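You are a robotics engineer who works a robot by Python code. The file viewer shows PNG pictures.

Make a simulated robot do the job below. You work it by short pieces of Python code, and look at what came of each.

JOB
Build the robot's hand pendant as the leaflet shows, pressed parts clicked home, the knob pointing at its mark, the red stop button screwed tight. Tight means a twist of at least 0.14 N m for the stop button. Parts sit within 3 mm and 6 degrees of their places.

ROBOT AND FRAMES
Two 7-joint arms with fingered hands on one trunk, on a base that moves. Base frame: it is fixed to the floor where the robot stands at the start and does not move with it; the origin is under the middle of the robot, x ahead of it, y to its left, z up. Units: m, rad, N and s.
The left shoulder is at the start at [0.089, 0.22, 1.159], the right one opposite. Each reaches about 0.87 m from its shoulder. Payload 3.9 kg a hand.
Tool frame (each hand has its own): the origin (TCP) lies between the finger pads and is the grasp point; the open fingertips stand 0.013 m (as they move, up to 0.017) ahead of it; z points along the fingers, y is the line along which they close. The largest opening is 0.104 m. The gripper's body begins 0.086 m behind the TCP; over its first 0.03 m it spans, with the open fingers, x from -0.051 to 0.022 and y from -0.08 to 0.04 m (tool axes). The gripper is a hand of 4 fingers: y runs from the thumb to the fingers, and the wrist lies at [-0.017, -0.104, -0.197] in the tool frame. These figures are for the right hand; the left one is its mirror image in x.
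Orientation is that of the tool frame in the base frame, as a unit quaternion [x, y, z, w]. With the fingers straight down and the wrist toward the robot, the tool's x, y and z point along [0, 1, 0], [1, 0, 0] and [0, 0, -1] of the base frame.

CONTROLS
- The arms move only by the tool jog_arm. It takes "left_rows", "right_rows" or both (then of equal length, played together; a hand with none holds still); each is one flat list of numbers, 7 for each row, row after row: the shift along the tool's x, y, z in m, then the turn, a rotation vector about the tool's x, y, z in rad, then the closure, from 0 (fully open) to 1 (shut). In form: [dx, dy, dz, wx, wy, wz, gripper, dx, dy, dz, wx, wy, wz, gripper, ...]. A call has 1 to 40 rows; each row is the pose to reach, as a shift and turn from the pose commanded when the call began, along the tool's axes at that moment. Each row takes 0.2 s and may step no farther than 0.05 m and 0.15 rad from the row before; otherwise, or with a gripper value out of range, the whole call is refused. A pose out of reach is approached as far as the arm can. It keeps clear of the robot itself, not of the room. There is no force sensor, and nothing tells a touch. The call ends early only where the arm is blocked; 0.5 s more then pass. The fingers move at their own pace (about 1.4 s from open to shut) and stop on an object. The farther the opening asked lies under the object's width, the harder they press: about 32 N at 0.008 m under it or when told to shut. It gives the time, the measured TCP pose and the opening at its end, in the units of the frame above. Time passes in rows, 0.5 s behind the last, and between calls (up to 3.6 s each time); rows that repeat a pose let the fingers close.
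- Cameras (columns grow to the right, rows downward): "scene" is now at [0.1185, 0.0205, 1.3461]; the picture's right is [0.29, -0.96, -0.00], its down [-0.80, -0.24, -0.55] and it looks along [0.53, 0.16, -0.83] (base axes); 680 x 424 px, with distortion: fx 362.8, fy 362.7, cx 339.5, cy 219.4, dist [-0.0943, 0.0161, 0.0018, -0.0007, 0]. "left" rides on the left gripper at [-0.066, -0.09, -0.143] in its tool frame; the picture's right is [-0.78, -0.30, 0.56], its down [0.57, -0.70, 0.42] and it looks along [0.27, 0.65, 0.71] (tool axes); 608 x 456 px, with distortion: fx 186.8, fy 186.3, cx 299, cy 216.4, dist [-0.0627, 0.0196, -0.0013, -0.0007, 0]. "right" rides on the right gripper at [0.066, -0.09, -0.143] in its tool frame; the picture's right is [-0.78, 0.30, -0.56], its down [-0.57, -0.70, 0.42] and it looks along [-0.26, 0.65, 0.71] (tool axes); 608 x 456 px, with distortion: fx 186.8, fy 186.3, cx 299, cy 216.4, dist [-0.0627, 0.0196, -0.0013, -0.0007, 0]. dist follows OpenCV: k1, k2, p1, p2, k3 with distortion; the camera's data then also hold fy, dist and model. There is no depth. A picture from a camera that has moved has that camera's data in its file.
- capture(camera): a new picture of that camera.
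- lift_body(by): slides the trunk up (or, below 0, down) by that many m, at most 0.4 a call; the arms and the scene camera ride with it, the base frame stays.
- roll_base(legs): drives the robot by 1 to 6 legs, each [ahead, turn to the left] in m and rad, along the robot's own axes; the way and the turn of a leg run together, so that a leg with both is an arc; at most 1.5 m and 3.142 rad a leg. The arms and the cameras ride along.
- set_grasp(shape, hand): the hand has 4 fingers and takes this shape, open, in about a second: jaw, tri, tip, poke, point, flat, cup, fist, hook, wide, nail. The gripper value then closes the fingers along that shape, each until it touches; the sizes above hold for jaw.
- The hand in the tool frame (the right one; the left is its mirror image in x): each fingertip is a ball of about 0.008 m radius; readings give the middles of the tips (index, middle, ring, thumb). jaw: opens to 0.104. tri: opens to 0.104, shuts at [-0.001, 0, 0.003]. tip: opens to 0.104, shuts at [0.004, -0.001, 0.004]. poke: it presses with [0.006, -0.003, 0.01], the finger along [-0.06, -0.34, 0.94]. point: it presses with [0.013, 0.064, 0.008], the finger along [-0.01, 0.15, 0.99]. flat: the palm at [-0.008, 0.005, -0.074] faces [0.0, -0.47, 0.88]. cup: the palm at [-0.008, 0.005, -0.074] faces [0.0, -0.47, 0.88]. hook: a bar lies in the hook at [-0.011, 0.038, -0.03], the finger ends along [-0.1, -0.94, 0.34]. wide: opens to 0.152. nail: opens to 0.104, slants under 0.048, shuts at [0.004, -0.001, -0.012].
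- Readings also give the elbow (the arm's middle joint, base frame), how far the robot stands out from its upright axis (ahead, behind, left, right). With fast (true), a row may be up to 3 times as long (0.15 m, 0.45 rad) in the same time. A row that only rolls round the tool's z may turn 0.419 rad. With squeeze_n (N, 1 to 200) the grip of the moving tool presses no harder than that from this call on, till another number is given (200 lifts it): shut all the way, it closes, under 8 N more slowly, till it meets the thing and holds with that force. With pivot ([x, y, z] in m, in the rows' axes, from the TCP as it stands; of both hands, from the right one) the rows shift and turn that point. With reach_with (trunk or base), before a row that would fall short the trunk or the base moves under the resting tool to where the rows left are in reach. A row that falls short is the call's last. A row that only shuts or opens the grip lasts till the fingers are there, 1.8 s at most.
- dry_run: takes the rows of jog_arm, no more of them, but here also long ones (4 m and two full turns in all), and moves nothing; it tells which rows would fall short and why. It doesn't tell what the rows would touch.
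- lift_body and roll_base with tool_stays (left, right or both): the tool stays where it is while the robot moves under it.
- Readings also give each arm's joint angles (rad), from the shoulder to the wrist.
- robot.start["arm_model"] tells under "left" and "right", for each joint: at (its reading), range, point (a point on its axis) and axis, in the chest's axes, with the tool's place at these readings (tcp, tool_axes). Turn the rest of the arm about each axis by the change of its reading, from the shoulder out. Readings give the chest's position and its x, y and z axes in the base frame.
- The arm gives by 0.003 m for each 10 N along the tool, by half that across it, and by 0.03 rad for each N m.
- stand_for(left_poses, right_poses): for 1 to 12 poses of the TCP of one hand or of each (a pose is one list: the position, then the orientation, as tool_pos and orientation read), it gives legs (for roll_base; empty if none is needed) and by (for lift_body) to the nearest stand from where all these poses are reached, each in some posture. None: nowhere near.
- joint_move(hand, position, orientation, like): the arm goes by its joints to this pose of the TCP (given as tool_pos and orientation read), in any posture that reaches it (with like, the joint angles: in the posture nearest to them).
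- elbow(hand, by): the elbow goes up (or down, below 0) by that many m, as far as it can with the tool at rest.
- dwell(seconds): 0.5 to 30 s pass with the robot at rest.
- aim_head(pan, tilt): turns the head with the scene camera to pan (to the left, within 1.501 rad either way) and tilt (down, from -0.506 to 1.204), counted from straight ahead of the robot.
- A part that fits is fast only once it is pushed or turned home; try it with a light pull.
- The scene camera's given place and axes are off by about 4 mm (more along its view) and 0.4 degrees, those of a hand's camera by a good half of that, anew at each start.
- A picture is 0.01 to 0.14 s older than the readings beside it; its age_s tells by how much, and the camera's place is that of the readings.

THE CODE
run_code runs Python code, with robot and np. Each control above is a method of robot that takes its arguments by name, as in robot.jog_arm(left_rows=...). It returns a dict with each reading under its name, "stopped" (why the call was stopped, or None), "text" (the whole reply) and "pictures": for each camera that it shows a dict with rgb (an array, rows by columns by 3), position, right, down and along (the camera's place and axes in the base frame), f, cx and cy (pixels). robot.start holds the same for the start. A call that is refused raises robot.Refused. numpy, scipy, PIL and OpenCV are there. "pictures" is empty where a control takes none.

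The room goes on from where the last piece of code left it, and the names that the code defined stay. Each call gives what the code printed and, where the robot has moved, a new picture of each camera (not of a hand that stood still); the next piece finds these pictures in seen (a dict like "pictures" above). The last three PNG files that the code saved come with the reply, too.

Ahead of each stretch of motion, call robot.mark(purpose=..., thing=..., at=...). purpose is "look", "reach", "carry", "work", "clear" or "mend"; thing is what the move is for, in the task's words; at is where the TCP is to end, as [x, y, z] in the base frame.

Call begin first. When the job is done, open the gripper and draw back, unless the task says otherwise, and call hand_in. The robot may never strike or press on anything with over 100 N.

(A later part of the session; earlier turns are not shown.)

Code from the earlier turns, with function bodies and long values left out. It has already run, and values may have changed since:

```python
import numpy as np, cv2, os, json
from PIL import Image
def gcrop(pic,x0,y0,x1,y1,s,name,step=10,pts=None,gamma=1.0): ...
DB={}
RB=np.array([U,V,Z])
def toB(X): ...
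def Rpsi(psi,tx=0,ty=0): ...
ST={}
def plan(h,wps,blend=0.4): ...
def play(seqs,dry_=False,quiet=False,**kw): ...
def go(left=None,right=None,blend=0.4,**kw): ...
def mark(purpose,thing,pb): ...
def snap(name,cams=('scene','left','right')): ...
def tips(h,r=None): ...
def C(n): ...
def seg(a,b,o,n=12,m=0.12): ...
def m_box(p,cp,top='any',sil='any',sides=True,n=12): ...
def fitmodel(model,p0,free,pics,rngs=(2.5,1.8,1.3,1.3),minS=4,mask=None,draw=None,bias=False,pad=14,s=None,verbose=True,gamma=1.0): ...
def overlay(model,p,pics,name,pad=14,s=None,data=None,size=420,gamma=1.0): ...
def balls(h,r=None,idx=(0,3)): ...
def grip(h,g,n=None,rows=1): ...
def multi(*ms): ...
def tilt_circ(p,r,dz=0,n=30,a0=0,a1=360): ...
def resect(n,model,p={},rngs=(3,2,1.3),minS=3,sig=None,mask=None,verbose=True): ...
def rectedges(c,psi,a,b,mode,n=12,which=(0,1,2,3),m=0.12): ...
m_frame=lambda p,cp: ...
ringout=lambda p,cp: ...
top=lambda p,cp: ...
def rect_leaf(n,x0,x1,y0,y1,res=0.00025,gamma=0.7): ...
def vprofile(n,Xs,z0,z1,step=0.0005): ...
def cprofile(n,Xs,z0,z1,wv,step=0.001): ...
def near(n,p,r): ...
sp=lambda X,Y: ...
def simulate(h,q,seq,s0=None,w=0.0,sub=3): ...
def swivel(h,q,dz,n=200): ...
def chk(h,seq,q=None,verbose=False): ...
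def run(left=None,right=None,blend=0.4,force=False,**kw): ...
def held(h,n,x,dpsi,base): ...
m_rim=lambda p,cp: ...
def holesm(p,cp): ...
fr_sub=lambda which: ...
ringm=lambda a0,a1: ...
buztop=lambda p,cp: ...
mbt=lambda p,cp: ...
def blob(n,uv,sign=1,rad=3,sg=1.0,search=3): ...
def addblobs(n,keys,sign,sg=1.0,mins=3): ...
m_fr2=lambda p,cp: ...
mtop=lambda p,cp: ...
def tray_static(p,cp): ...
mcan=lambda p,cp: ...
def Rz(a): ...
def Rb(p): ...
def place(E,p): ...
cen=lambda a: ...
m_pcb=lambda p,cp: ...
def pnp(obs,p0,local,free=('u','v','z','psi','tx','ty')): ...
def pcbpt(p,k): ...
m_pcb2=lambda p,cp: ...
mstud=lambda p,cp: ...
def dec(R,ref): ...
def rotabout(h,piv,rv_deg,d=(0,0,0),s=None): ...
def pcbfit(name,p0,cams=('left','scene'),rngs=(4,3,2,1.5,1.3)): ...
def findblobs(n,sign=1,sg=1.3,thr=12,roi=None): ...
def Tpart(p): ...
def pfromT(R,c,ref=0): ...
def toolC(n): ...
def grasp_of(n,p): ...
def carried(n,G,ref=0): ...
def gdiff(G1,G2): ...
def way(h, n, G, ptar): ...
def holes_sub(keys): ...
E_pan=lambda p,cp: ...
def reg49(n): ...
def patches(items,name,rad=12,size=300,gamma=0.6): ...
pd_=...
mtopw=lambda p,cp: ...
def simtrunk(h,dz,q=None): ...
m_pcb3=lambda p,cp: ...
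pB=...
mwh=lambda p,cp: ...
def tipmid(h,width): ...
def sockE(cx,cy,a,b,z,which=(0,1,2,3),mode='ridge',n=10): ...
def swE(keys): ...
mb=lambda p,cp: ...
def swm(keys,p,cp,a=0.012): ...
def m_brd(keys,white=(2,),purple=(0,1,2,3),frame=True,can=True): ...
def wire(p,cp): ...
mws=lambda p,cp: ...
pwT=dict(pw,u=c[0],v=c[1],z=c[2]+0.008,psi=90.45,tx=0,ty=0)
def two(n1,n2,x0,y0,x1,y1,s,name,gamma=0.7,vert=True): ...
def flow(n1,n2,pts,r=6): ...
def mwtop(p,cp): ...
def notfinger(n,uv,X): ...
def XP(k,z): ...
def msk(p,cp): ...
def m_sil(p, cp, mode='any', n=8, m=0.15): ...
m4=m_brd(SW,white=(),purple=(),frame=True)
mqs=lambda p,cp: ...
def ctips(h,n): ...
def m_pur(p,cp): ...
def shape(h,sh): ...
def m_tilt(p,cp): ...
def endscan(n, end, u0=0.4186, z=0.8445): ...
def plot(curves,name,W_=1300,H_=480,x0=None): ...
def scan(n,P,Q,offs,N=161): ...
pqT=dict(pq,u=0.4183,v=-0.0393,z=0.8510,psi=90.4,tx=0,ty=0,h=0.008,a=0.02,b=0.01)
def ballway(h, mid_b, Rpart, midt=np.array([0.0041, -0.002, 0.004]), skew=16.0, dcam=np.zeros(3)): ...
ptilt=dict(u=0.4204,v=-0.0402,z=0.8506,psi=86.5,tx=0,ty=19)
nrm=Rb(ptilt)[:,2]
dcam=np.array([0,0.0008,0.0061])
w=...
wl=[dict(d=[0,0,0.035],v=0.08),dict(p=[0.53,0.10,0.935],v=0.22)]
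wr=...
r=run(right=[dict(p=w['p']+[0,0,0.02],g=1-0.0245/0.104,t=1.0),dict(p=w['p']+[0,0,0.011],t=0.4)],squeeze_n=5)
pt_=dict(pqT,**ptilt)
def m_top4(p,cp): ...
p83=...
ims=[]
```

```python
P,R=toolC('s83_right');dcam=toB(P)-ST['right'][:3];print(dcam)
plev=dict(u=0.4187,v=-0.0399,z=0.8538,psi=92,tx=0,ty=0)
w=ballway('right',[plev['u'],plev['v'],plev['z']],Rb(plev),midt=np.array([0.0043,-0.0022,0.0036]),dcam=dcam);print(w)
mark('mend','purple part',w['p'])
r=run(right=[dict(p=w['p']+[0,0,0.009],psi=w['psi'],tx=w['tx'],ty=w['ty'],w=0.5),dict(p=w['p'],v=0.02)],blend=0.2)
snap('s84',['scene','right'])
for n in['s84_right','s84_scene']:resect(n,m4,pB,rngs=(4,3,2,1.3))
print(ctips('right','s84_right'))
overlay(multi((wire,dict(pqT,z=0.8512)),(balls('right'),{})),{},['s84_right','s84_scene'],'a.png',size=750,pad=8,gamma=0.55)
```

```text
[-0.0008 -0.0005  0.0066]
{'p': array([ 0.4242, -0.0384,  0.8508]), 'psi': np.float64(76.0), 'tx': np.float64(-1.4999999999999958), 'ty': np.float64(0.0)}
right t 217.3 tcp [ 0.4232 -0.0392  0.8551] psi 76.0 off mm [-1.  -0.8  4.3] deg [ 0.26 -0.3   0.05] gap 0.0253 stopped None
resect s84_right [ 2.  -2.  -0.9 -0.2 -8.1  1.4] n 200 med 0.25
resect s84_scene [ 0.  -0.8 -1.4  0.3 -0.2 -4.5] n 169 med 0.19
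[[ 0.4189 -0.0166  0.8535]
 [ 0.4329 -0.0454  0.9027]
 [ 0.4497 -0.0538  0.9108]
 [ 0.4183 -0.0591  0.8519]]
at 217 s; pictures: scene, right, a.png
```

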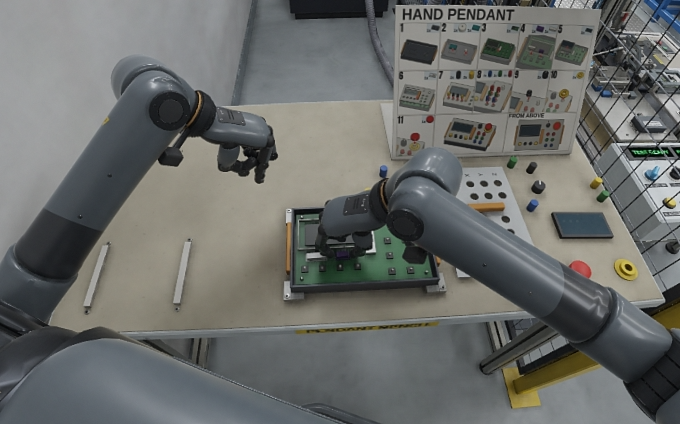

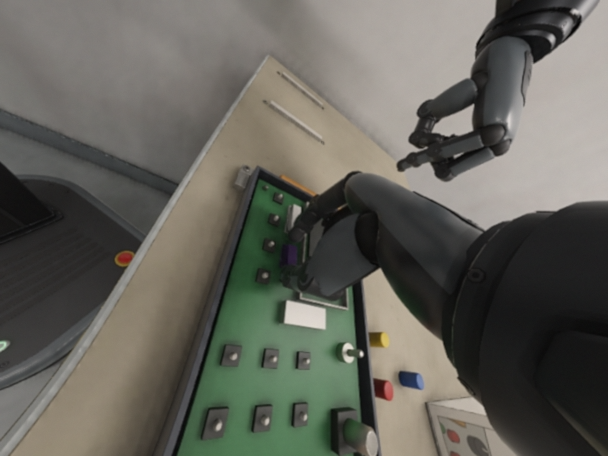

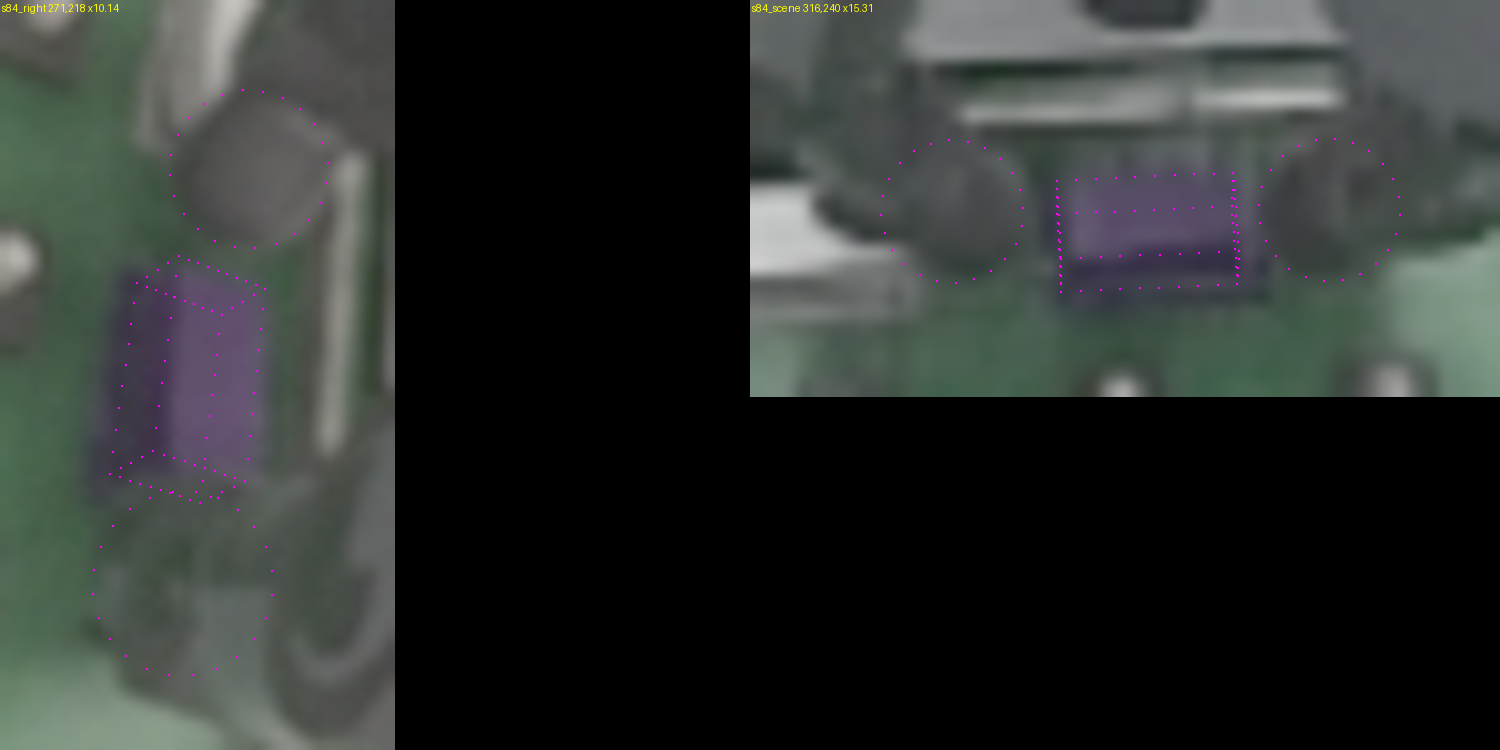

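```python
s=ST['right'].copy();s[:3]+=[0.0004,-0.0005,0.0016];s[6]=1
r=play({'right':np.array([s]*7)},squeeze_n=8);print(np.array(r['right_fingertips'])*1e3)
snap('s85',['right']);resect('s85_right',m4,pB,rngs=(4,3,2,1.3));print(ctips('right','s85_right'))
mark('work','purple part',ST['right'][:3]+[0,0,-0.004])
r=go(right=[dict(d=[0,0,-0.004],v=0.008)],blend=0.2);print(np.array(r['right_fingertips'])*1e3)
snap('s86',['scene','right'])
for n in['s86_right','s86_scene']:resect(n,m4,pB,rngs=(4,3,2,1.3))
print(ctips('right','s86_right'))
overlay(multi((wire,dict(pqT,z=0.8512))),{},['s84_right','s85_right','s86_right'],'a.png',size=650,pad=8,gamma=0.55)
```

```text
right t 219.0 tcp [ 0.4225 -0.0388  0.8593] psi 76.0 off mm [-2.1  0.   6.9] deg [ 0.37 -0.34  0.05] gap 0.0123 stopped None
[[  7.8  10.5   3.4]
 [-10.8  -3.4 -54. ]
 [-30.7  -6.6 -62.3]
 [ -0.8 -14.2   2.2]]
resect s85_right [ 1.7 -0.7 -1.   0.  -6.8  0.6] n 203 med 0.27
[[ 0.4174 -0.0269  0.8575]
 [ 0.4318 -0.0465  0.9144]
 [ 0.4504 -0.0546  0.9226]
 [ 0.4198 -0.053   0.858 ]]
right t 220.2 tcp [ 0.4229 -0.0393  0.8564] psi 76.3 off mm [-1.7 -0.5  8. ] deg [ 0.47 -0.38  0.28] gap 0.0133 stopped None
[[  7.8  10.5   3.4]
 [-10.8  -2.2 -56.3]
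 [-30.4  -5.3 -63.6]
 [  0.  -14.7   3.9]]
resect s86_right [  3.7  -1.9  -1.7  -1.3 -12.9   7.3] n 198 med 0.22
resect s86_scene [ 0.1 -0.5 -1.7  0.5  0.3 -4.7] n 160 med 0.23
[[ 0.418  -0.0264  0.8568]
 [ 0.4331 -0.045   0.9159]
 [ 0.4514 -0.0529  0.923 ]
 [ 0.4196 -0.0527  0.8555]]
at 220 s; pictures: scene, right, a.png
```

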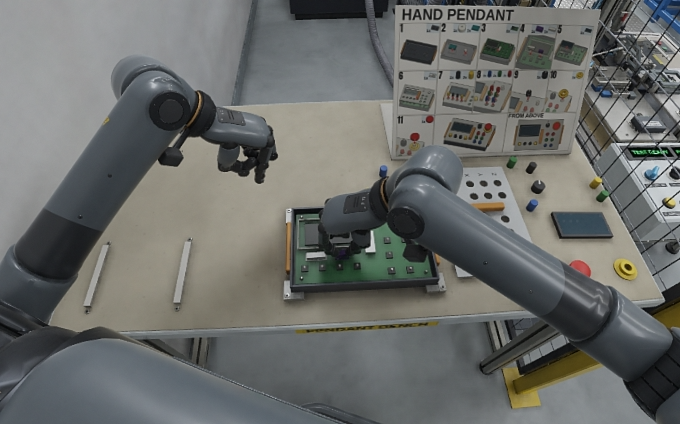

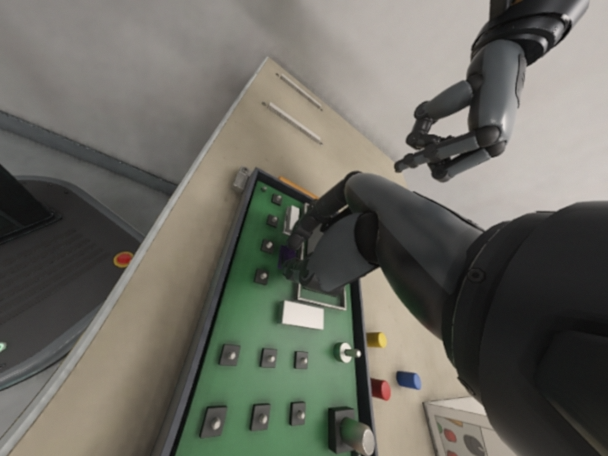

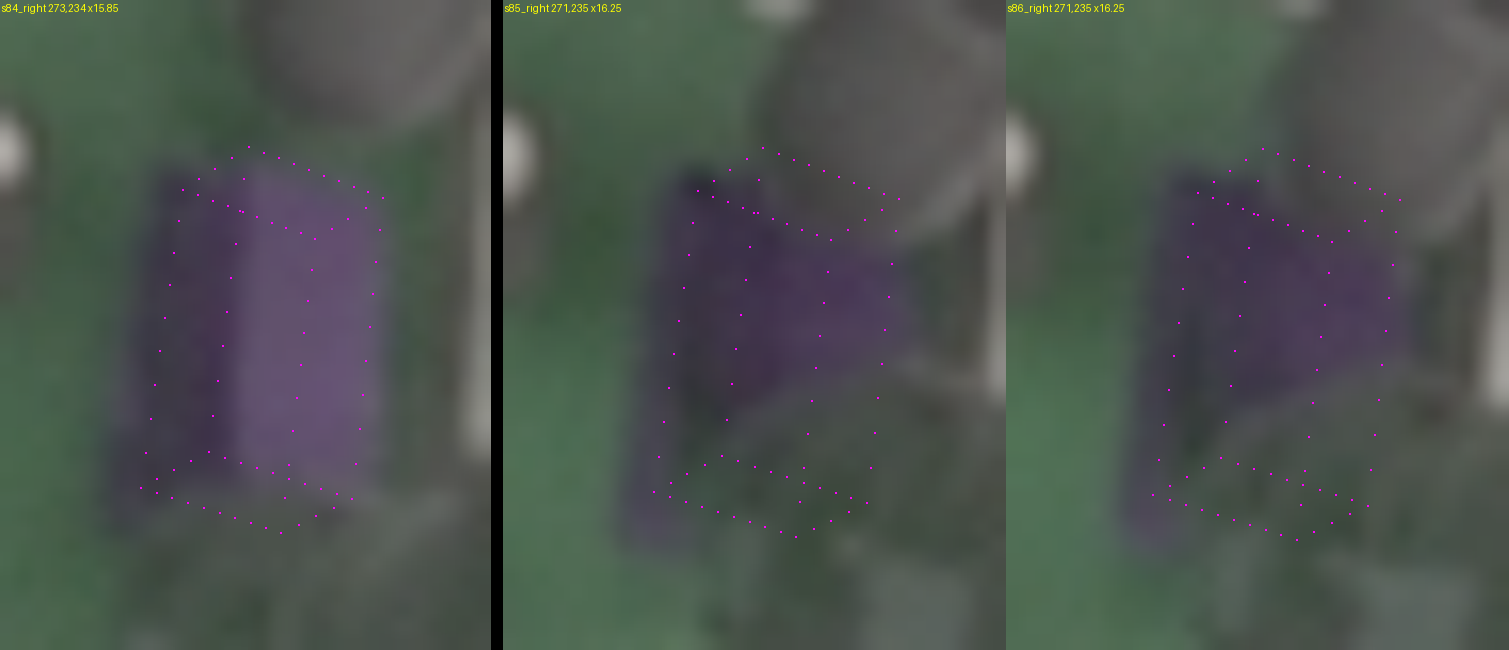

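```python
snap('s86',['left']);resect('s86_left',m4,pB,rngs=(4,3,2,1.3))
ms=lambda p,cp:rectedges([0.4183,-0.0397,0.8445],0.45,0.0133,0.0233,'any',n=10,m=0.0)
overlay(multi((wire,dict(pqT,z=0.8512))),{},['s86_scene','s86_left'],'a.png',size=750,pad=8,gamma=0.5)
ims=[]
for n in['s84_right','s86_right']:
    gcrop(DB[n],272,235,306,275,20,'t.png',gamma=1);a=np.array(Image.open('t.png').convert('RGB')).astype(float);ims.append(np.clip((a-12)*3.0,0,255).astype(np.uint8))
Image.fromarray(np.hstack(ims)).save('b.png')
```

```text
resect s86_left [-0.   0.9  0.5  6.3  1.4 -8.4] n 154 med 0.18
at 220 s; pictures: a.png, t.png, b.png
```

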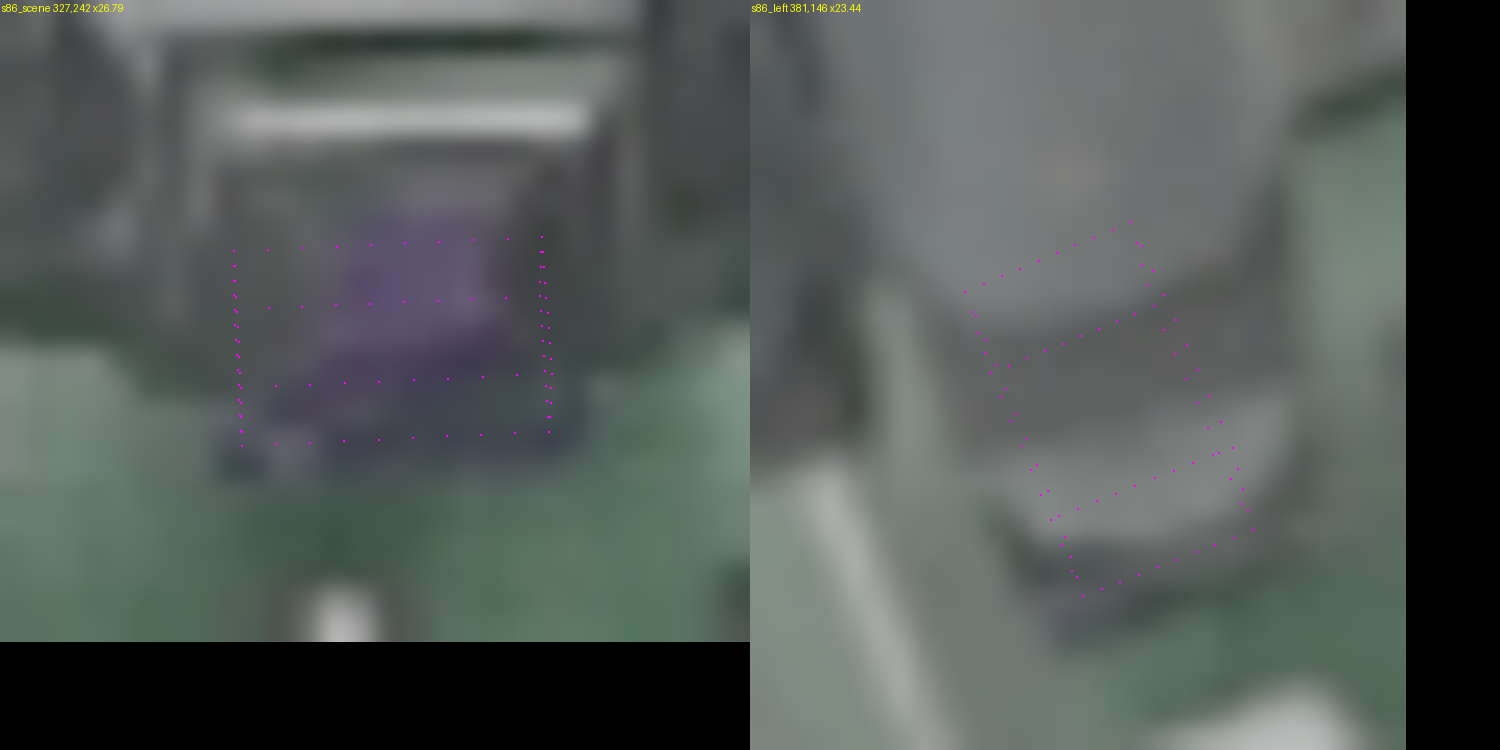

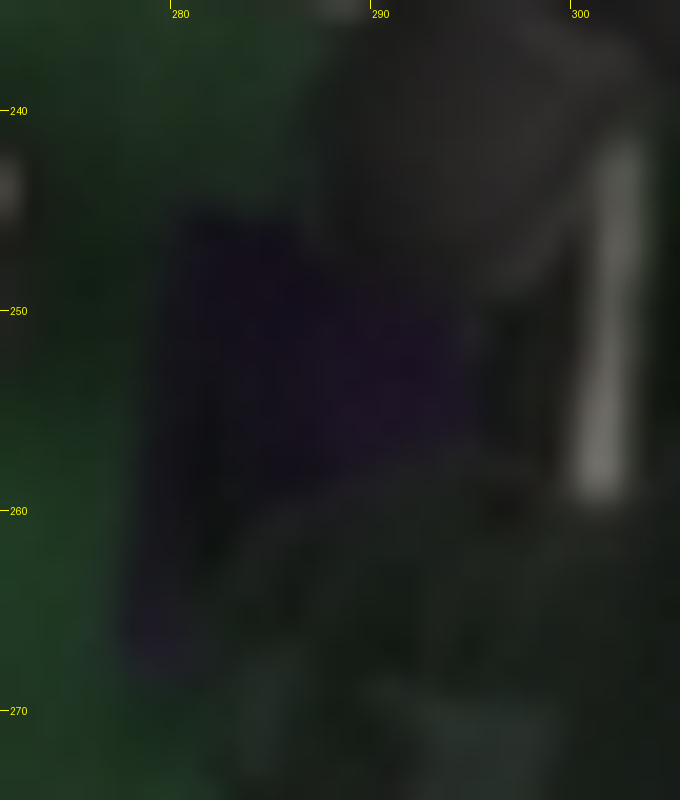

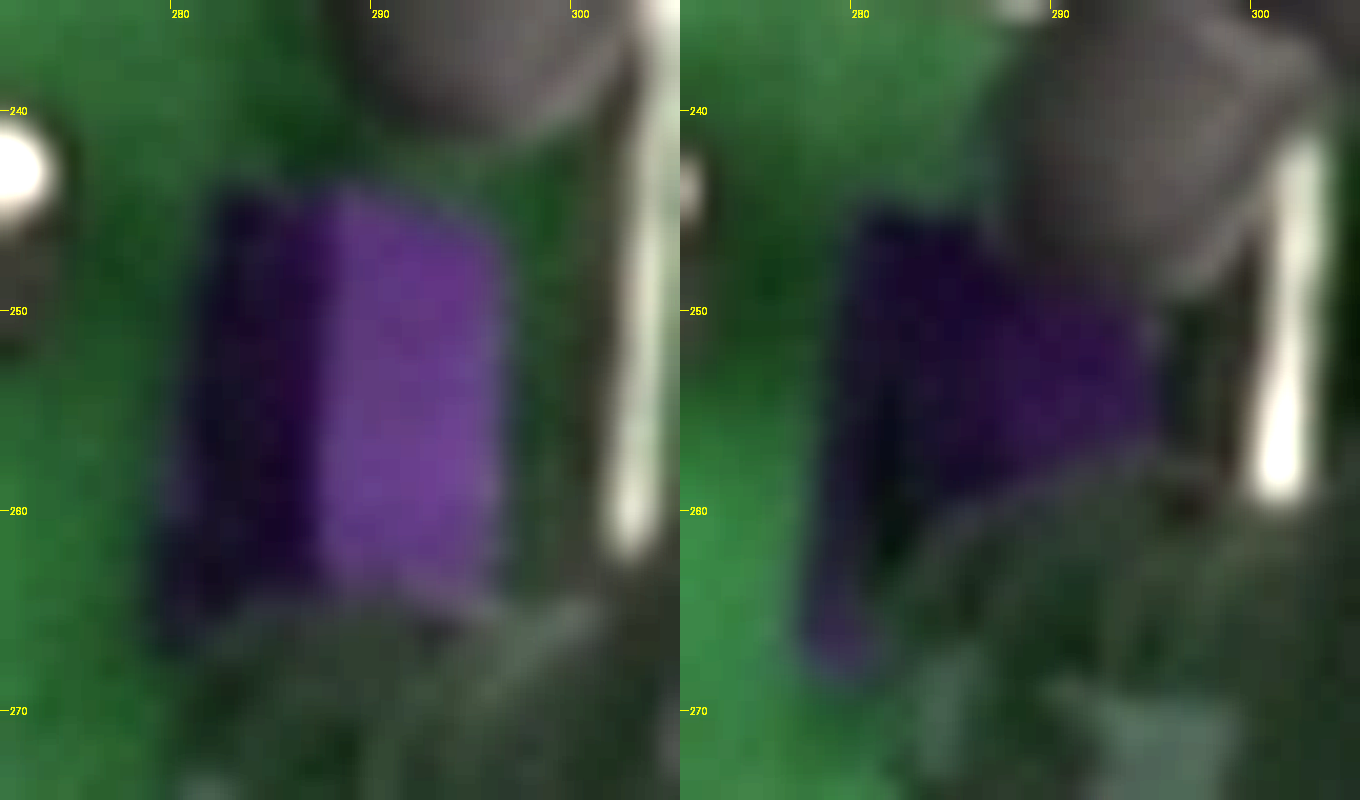

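```python
mark('mend','purple part',ST['right'][:3]+[0,0,0.004])
r=go(right=[dict(d=[0,0,0.0045],v=0.02)],blend=0.2,squeeze_n=3)
r=grip('right',1-0.0225/0.104)
snap('s87',['scene','right'])
for n in['s87_right','s87_scene']:resect(n,m4,pB,rngs=(4,3,2,1.3))
print(ctips('right','s87_right'))
p87=fitmodel(m_top4,dict(pqT,z=0.8524,u=0.4195,psi=100,v=-0.040),['u','v','psi'],['s87_right'],rngs=(2.5,1.8,1.2),minS=1.5)
p87b=fitmodel(m_top4,p87,['u','v','psi'],['s87_scene'],rngs=(1.8,1.2),minS=1.5)
overlay(multi((wire,p87),(ms,{})),{},['s87_right','s87_scene'],'a.png',size=750,pad=8,gamma=0.5)
```

```text
right t 221.2 tcp [ 0.424  -0.0396  0.8589] psi 76.3 off mm [-0.6 -0.8  6. ] deg [ 0.4  -0.23  0.28] gap 0.0138 stopped None
right t 222.2 tcp [ 0.425  -0.0421  0.8567] psi 76.2 off mm [ 0.4 -3.2  3.8] deg [ 0.26 -0.31  0.16] gap 0.0242 stopped None
[[  8.2  19.6   3.9]
 [-12.3  -3.4 -46.1]
 [-30.   -7.2 -53.4]
 [  0.5 -20.3   2.9]]
resect s87_right [  3.4  -2.6  -0.7  -0.7 -13.1   6.5] n 203 med 0.22
resect s87_scene [ 0.1 -0.5 -0.6  0.2 -0.  -4. ] n 172 med 0.23
[[ 0.4202 -0.0181  0.8561]
 [ 0.4347 -0.0466  0.9053]
 [ 0.451  -0.0547  0.9123]
 [ 0.4181 -0.0587  0.856 ]]
{'u': 418.6, 'v': -40.3, 'z': 852.4, 'psi': 90.7, 'a': 20.0, 'b': 10.0, 'h': 8.0, 'tx': 0.0, 'ty': 0.0} med 0.10 n [28]
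{'u': 418.5, 'v': -40.5, 'z': 852.4, 'psi': 88.31, 'a': 20.0, 'b': 10.0, 'h': 8.0, 'tx': 0.0, 'ty': 0.0} med 0.11 n [29]
at 222 s; pictures: scene, right, a.png
```

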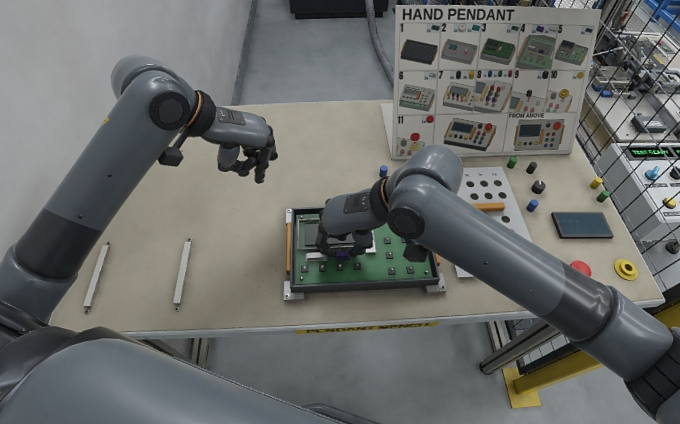

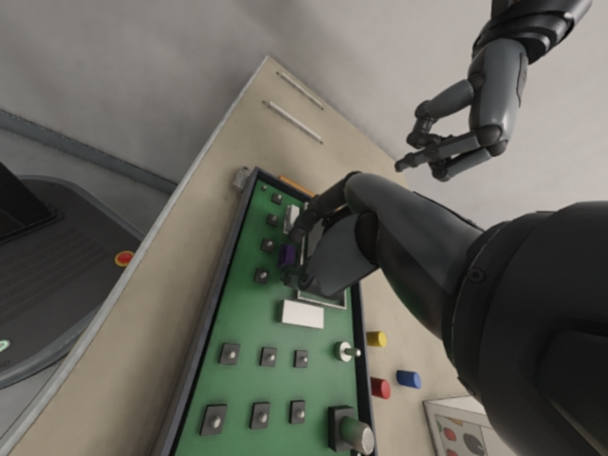

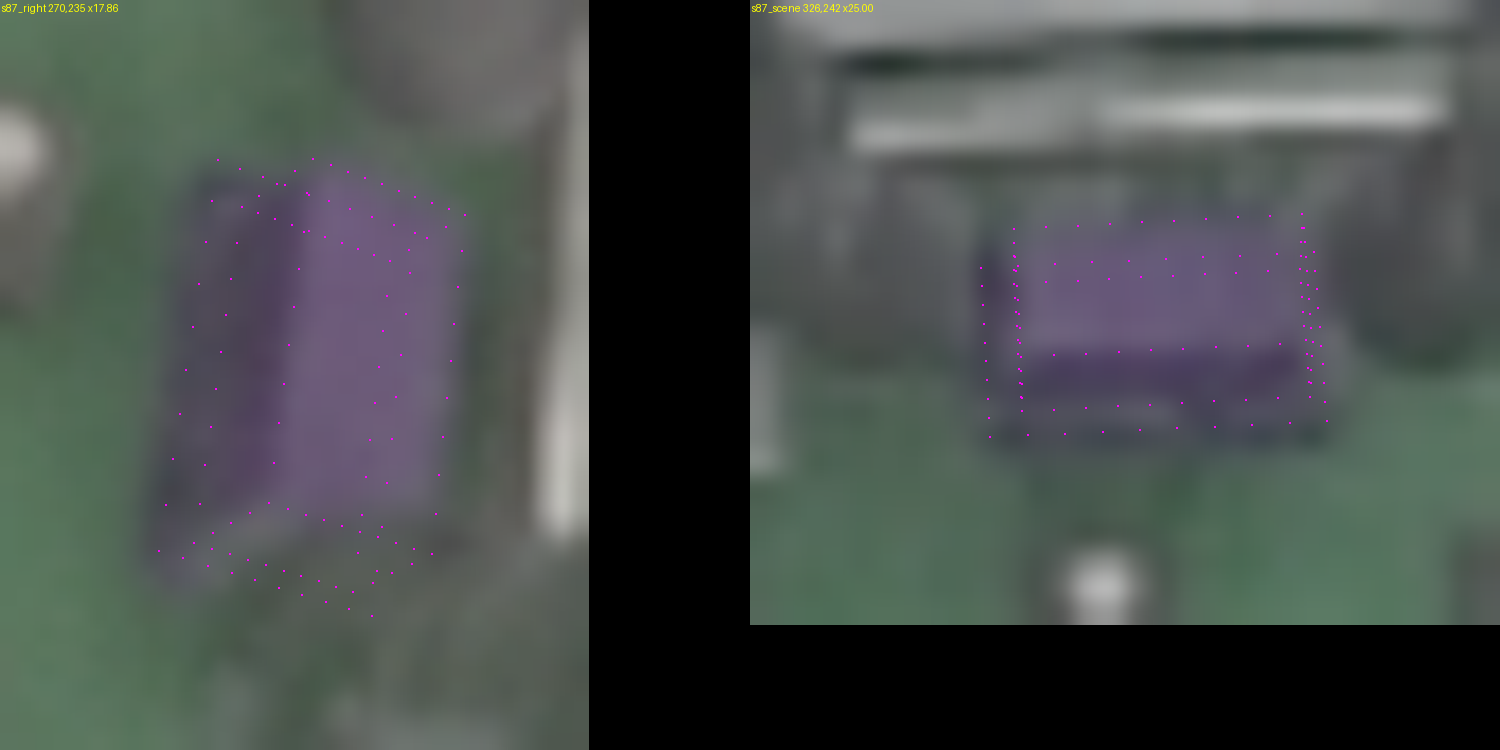

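```python
P,R=toolC('s87_right');dcam=toB(P)-ST['right'][:3];print(dcam)
mark('work','purple part',[0.4186,-0.040,0.86])
r=run(right=[dict(d=[0,0,0.028],v=0.08)])
r=shape('right','poke')
tipP=np.array([0.006,0.0015,0.003])
tg=np.array([0.4186,-0.0395,0.8665])-toB(Rpsi(76,0,0)@tipP)-np.array([0,0,0.0060]);print(tg)
r=run(right=[dict(p=tg+[0,0,0.012],psi=76,tx=0,ty=0,t=0.8),dict(p=tg,v=0.03)],squeeze_n=200)
print(np.array(r['right_fingertips'])*1e3)
snap('s88',['scene','right'])
for n in['s88_right','s88_scene']:resect(n,m4,pB,rngs=(4,3,2,1.3))
print(ctips('right','s88_right')[0])
p88=fitmodel(m_top4,p87,['u','v','psi'],['s88_right'],rngs=(1.8,1.2),minS=1.5)
overlay(multi((wire,p87),(ms,{}),(balls('right',idx=(0,)),{})),{},['s88_right','s88_scene'],'a.png',size=750,pad=8,gamma=0.5)
```

```text
[-0.0011 -0.0003  0.0065]
right t 223.3 tcp [ 0.4236 -0.0376  0.8851] psi 76.0 off mm [-1.   1.3  4.2] deg [ 0.15 -0.27  0.05] gap 0.0234 stopped None
poke [[6.9, -1.9, 1.0], [-10.9, -2.6, -43.3], [-29.6, -7.2, -47.9], [16.8, 2.3, -33.8]]
[ 0.4241 -0.0424  0.8635]
right t 226.8 tcp [ 0.4234 -0.0421  0.8677] psi 76.1 off mm [-0.6  0.3  4.2] deg [ 0.44 -0.5   0.05] gap 0.0 stopped None
[[  6.7  -1.5   2.7]
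 [-10.6  -3.3 -45.8]
 [-30.2  -6.7 -54. ]
 [  6.8  -4.2 -39.4]]
resect s88_right [  4.2  -1.4  -0.8  -2.  -15.4   7.6] n 184 med 0.21
resect s88_scene [ 0.1 -0.7 -0.6  0.2  0.1 -3.4] n 183 med 0.21
[ 0.4167 -0.042   0.8669]
{'u': 419.1, 'v': -39.8, 'z': 852.4, 'psi': 86.06, 'a': 20.0, 'b': 10.0, 'h': 8.0, 'tx': 0.0, 'ty': 0.0} med 0.18 n [21]
at 227 s; pictures: scene, right, a.png
```

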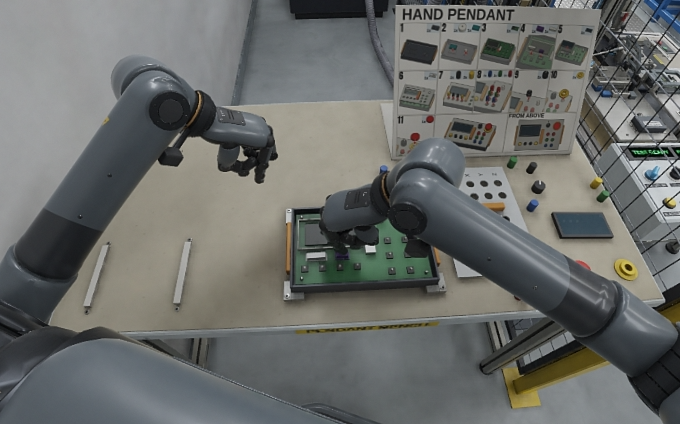

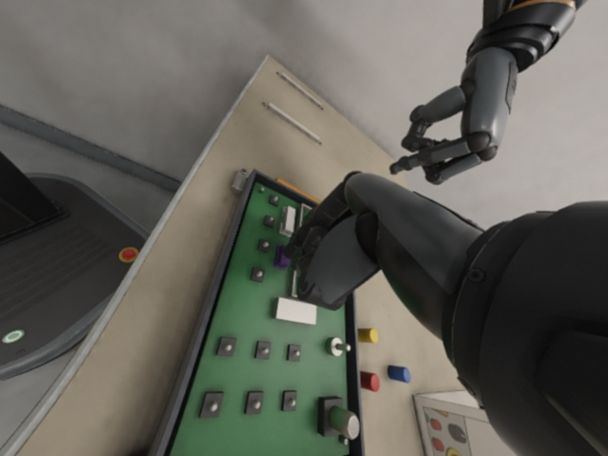

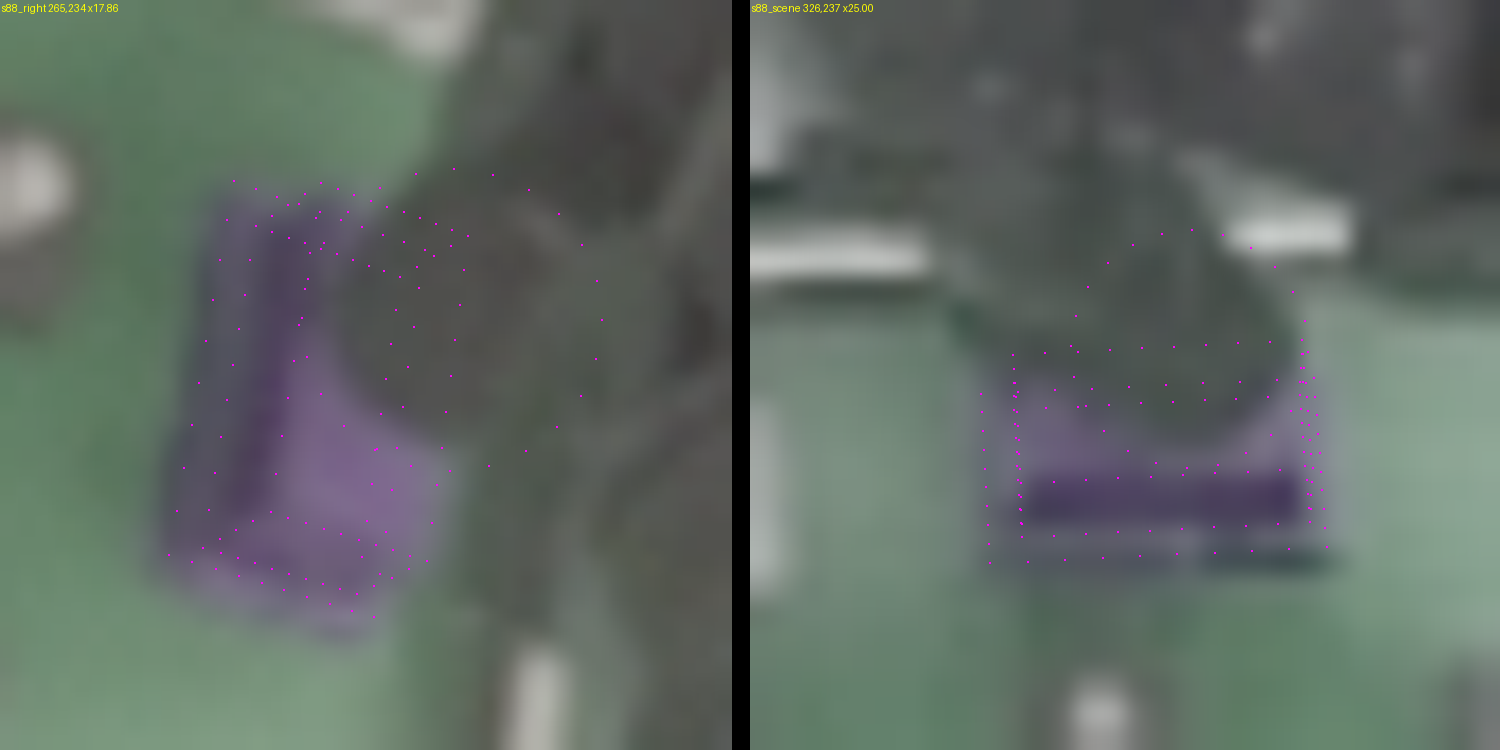

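```python
mark('work','purple part',ST['right'][:3]+[0.0014,0.002,-0.0095])
r=run(right=[dict(d=[0.0014,0.002,-0.002],t=0.3),dict(d=[0,0,-0.0075],v=0.01)],blend=0.2)
snap('s89',['scene','right'])
for n in['s89_right','s89_scene']:resect(n,m4,pB,rngs=(4,3,2,1.3))
print(ctips('right','s89_right')[0])
overlay(multi((wire,p87),(ms,{})),{},['s89_right','s89_scene'],'a.png',size=750,pad=8,gamma=0.5)
```

```text
right t 228.7 tcp [ 0.4258 -0.04    0.8612] psi 76.2 off mm [0.3 0.4 7.2] deg [ 0.22 -0.07  0.17] gap 0.0 stopped None
resect s89_right [ 1.9 -1.1 -0.9  0.5 -4.8  2.3] n 185 med 0.25
resect s89_scene [ 0.2 -0.6 -0.4  0.3 -0.1 -3.8] n 175 med 0.24
[ 0.4182 -0.0392  0.8591]
at 229 s; pictures: scene, right, a.png
```

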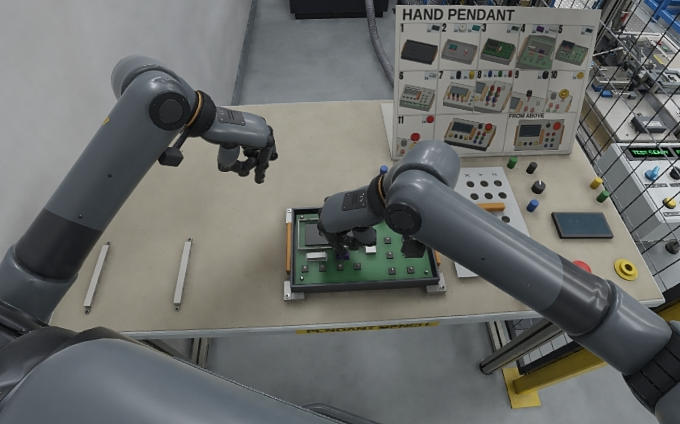

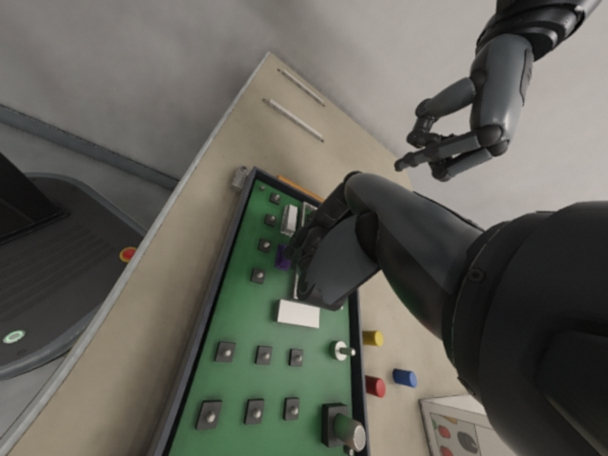

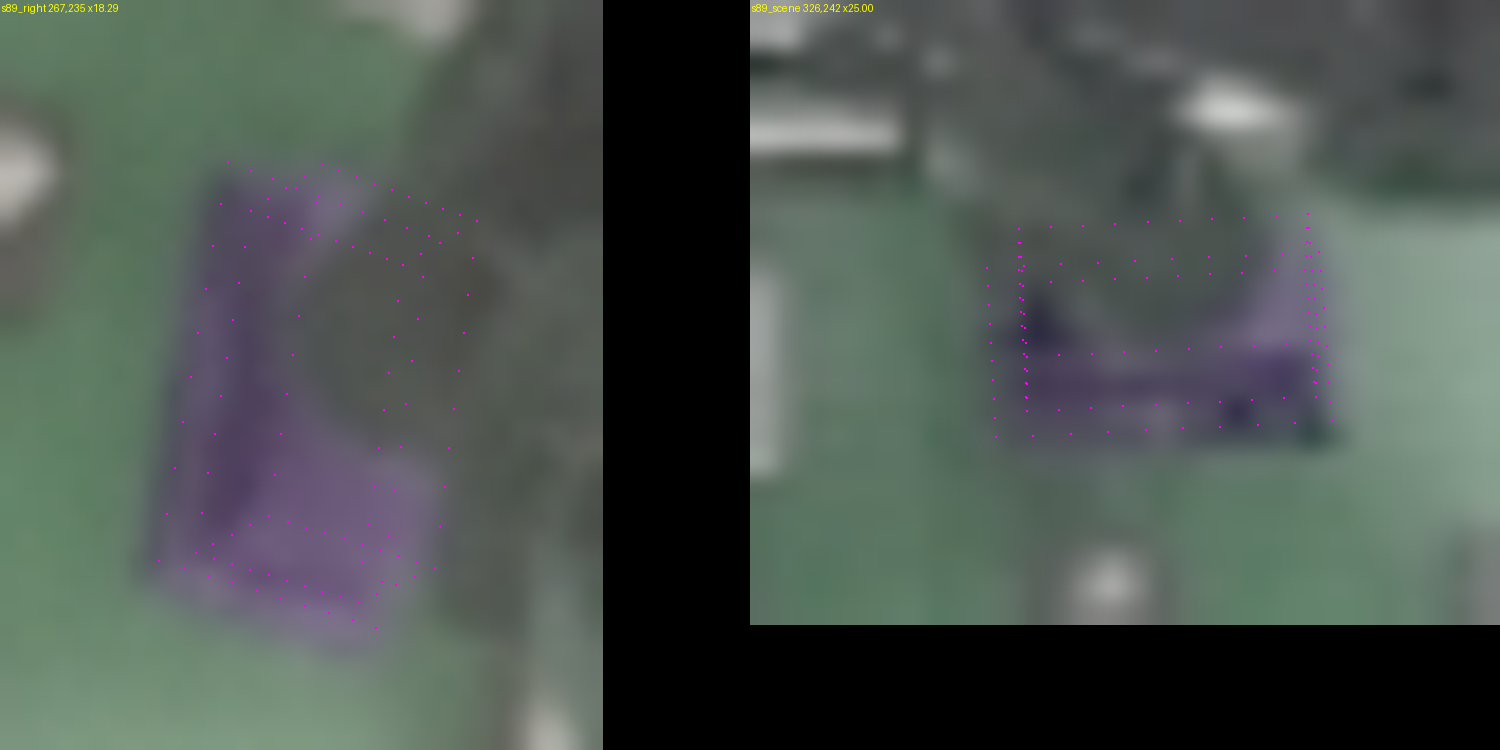

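```python
r=run(right=[dict(d=[0,0,-0.0075],v=0.012)],blend=0.2)
snap('s90',['scene','right'])
for n in['s90_right','s90_scene']:resect(n,m4,pB,rngs=(4,3,2,1.3))
print(ctips('right','s90_right')[0])
mark('clear','purple part',ST['right'][:3]+[0,0,0.04])
r=run(right=[dict(d=[0,0,0.012],v=0.03),dict(d=[0.004,-0.004,0.028],v=0.08)])
snap('s91')
for n in['s91_right','s91_scene','s91_left']:resect(n,m4,pB,rngs=(4,3,2,1.3))
p91=fitmodel(m_top4,dict(p87,z=0.851),['u','v','z','psi'],['s91_right','s91_scene','s91_left'],rngs=(1.8,1.2),minS=1.5)
w91=fitmodel(mwtop,dict(pwT,z=0.851),['u','v','z','psi'],['s91_right','s91_scene','s91_left'],rngs=(2,1.5,1.2),mask=notfinger)
overlay(multi((wire,p87),(ms,{})),{},['s90_right','s91_right','s91_left'],'a.png',size=600,pad=8,gamma=0.5)
two('s77_scene','s91_scene',300,244,360,266,20,'b.png',gamma=0.6)
```

```text
right t 230.0 tcp [ 0.4262 -0.0397  0.8593] psi 76.1 off mm [ 0.8  0.8 12.8] deg [ 0.55 -0.54  0.05] gap 0.0 stopped None
resect s90_right [  2.7  -1.2  -1.2   0.2 -11.3   5.5] n 186 med 0.26
resect s90_scene [ 0.2 -0.5 -0.9  0.6  0.2 -4.6] n 168 med 0.24
[ 0.4186 -0.0398  0.86  ]
right t 231.6 tcp [ 0.4294 -0.046   0.89  ] psi 76.1 off mm [-0.  -1.6  3.5] deg [ 0.33 -0.1   0.05] gap 0.0 stopped None
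resect s91_right [ 2.2 -2.2 -1.4  0.7 -6.5  0.3] n 183 med 0.22
resect s91_scene [ 0.2 -0.9 -0.4  0.   0.4 -3.4] n 210 med 0.20
resect s91_left [-0.3 -0.   0.3  3.8  1.2 -9.9] n 173 med 0.12
{'u': 419.1, 'v': -39.7, 'z': 850.4, 'psi': 90.97, 'a': 20.0, 'b': 10.0, 'h': 8.0, 'tx': 0.0, 'ty': 0.0} med 0.12 n [32, 32, 31]
{'u': 418.5, 'v': 5.6, 'z': 850.4, 'psi': 91.99, 'a': 32.2, 'b': 10.1, 'h': 8.0, 'tx': 0.0, 'ty': 0.0} med 0.19 n [39, 25, 37]
at 232 s; pictures: scene, right, a.png, t.png, b.png
```

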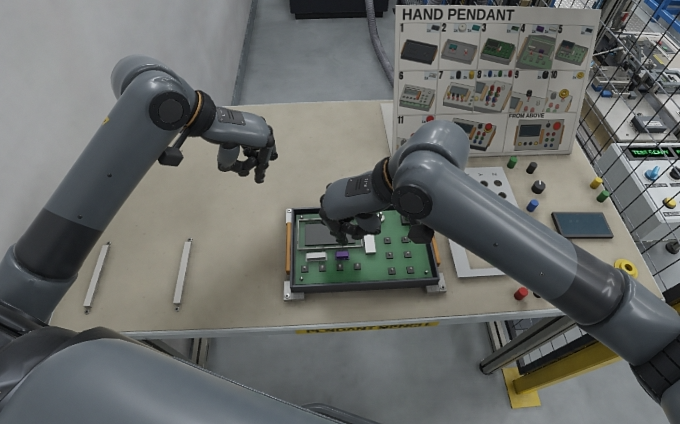

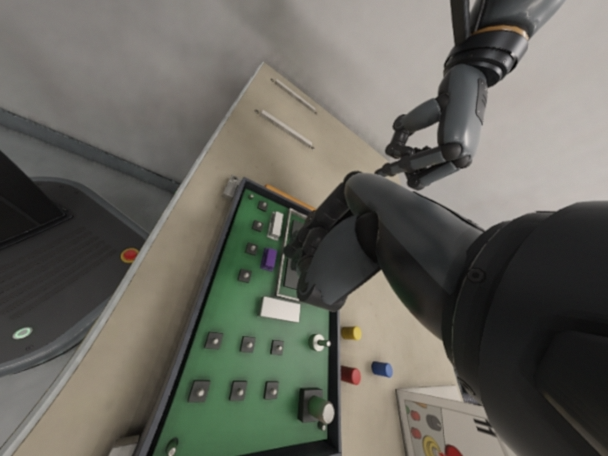

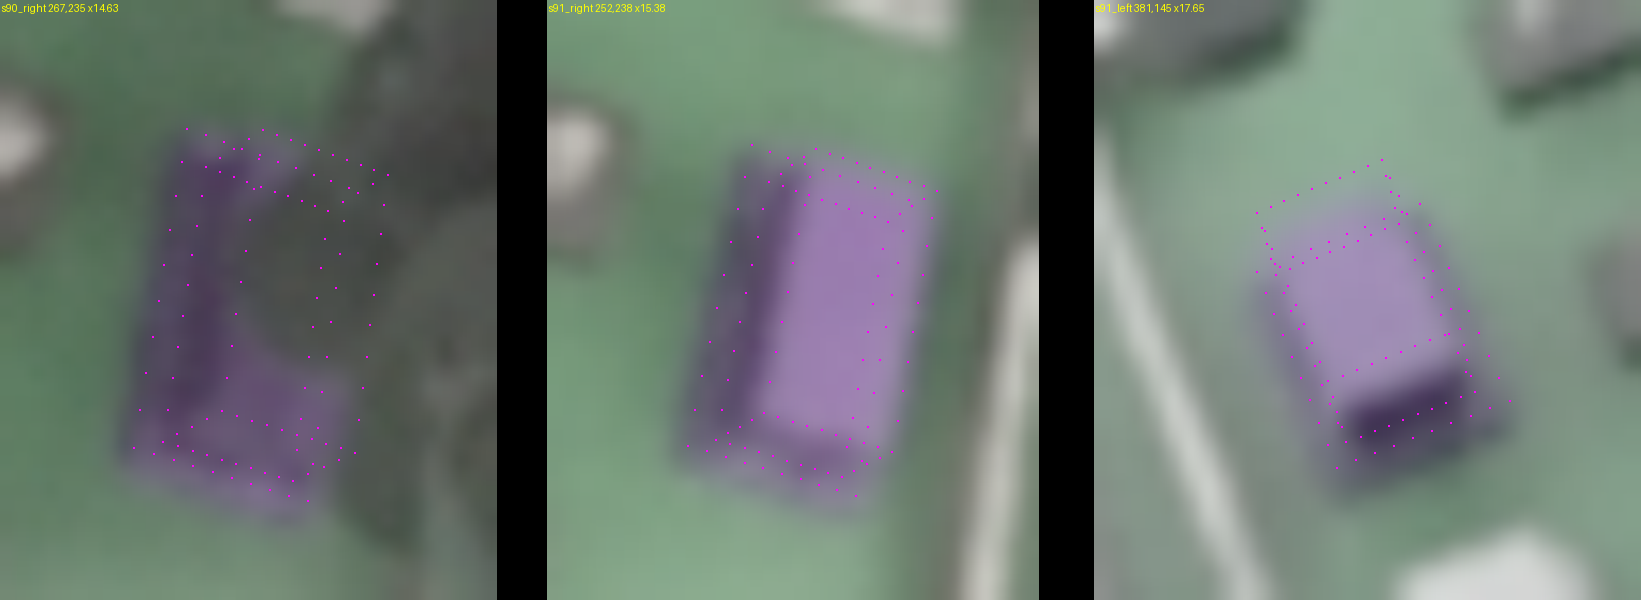

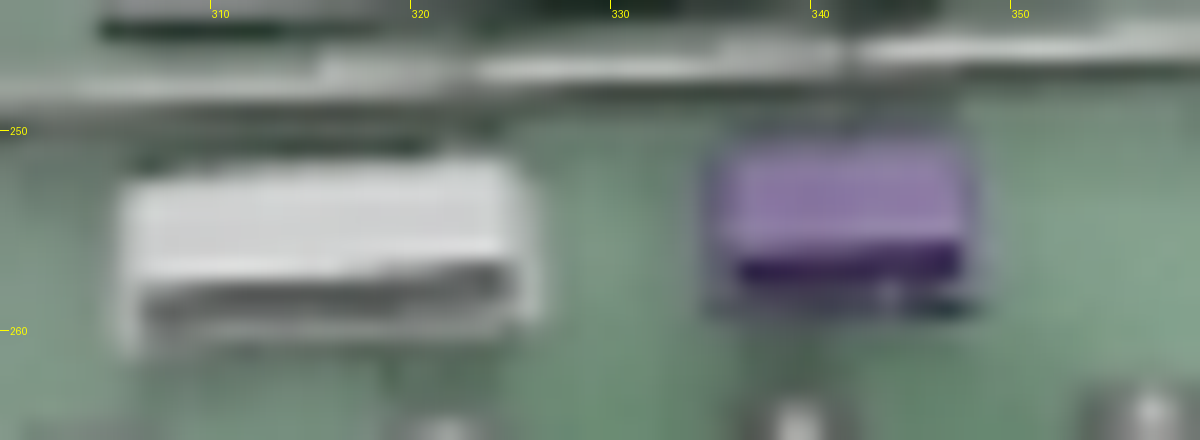

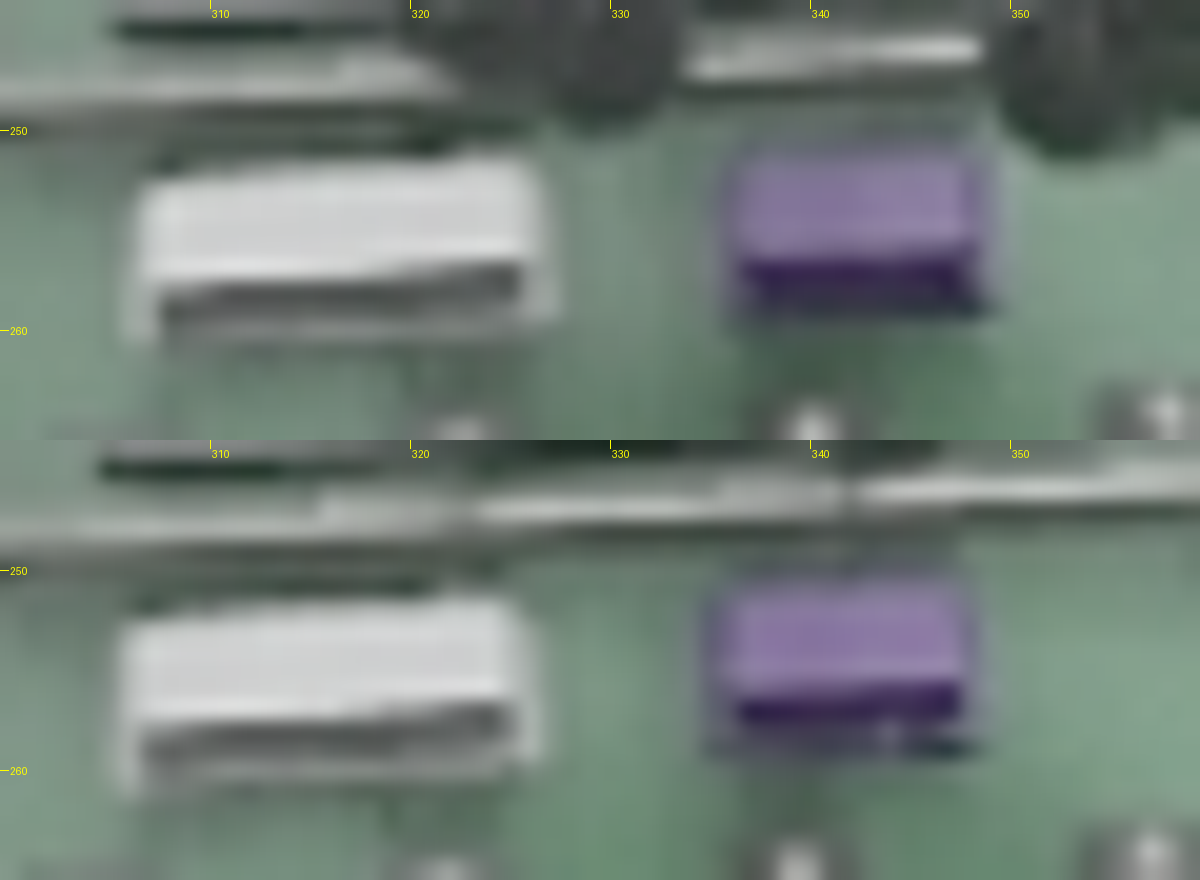

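```python
td=np.array([0.4705,-0.5193,0.8297]);ps=pd_['psi']-90
mark('reach','display',td)
shape('right','tri')
wr=[dict(d=[0.005,-0.03,0.015],v=0.15),dict(p=[0.455,-0.46,0.90],psi=ps,tx=0,ty=0,g=1-0.069/0.104,v=0.22),dict(p=td+[0,0,0.025],v=0.12),dict(p=td,v=0.04)]
r=run(right=wr,squeeze_n=5)
print(np.array(r['right_fingertips'])*1e3,tips('right'))
snap('s92',['scene','right'])
def m_disp(p,cp):
    E=rectedges([p['u'],p['v'],p['z']],p['psi'],p['a'],p['b'],'any',n=14,m=0.05)
    return E
pd1=fitmodel(lambda p,cp:m_box(p,cp,top='any'),pd_,['u','psi'],['s92_right'],rngs=(3,2,1.3))
overlay(multi((wire,pd1),(balls('right',idx=(0,1,3)),{})),{},['s92_right'],'b.png',size=1000,pad=10,gamma=0.7)
```

```text
tri [[11.8, 55.5, 3.8], [-11.0, 52.4, 3.6], [-30.2, -6.7, -54.0], [0.1, -57.0, 1.9]]
right t 236.8 tcp [ 0.4706 -0.5192  0.8324] psi -2.6 off mm [0.1 0.1 2.7] deg [ 0.12 -0.19  0.17] gap 0.0706 stopped None
[[ 11.3  41.7   3.6]
 [-10.9  42.4   4.1]
 [-30.2  -6.7 -54. ]
 [  0.1 -42.6   3.6]] [[ 0.5128 -0.5098  0.829 ]
 [ 0.5125 -0.532   0.8284]
 [ 0.4624 -0.5492  0.8863]
 [ 0.4281 -0.5172  0.8287]]
{'u': 469.8, 'v': -518.6, 'z': 828.3, 'psi': 87.07, 'a': 110.1, 'b': 58.0, 'h': 7.8} med 0.10 n [21]
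at 237 s; pictures: scene, right, b.png
```

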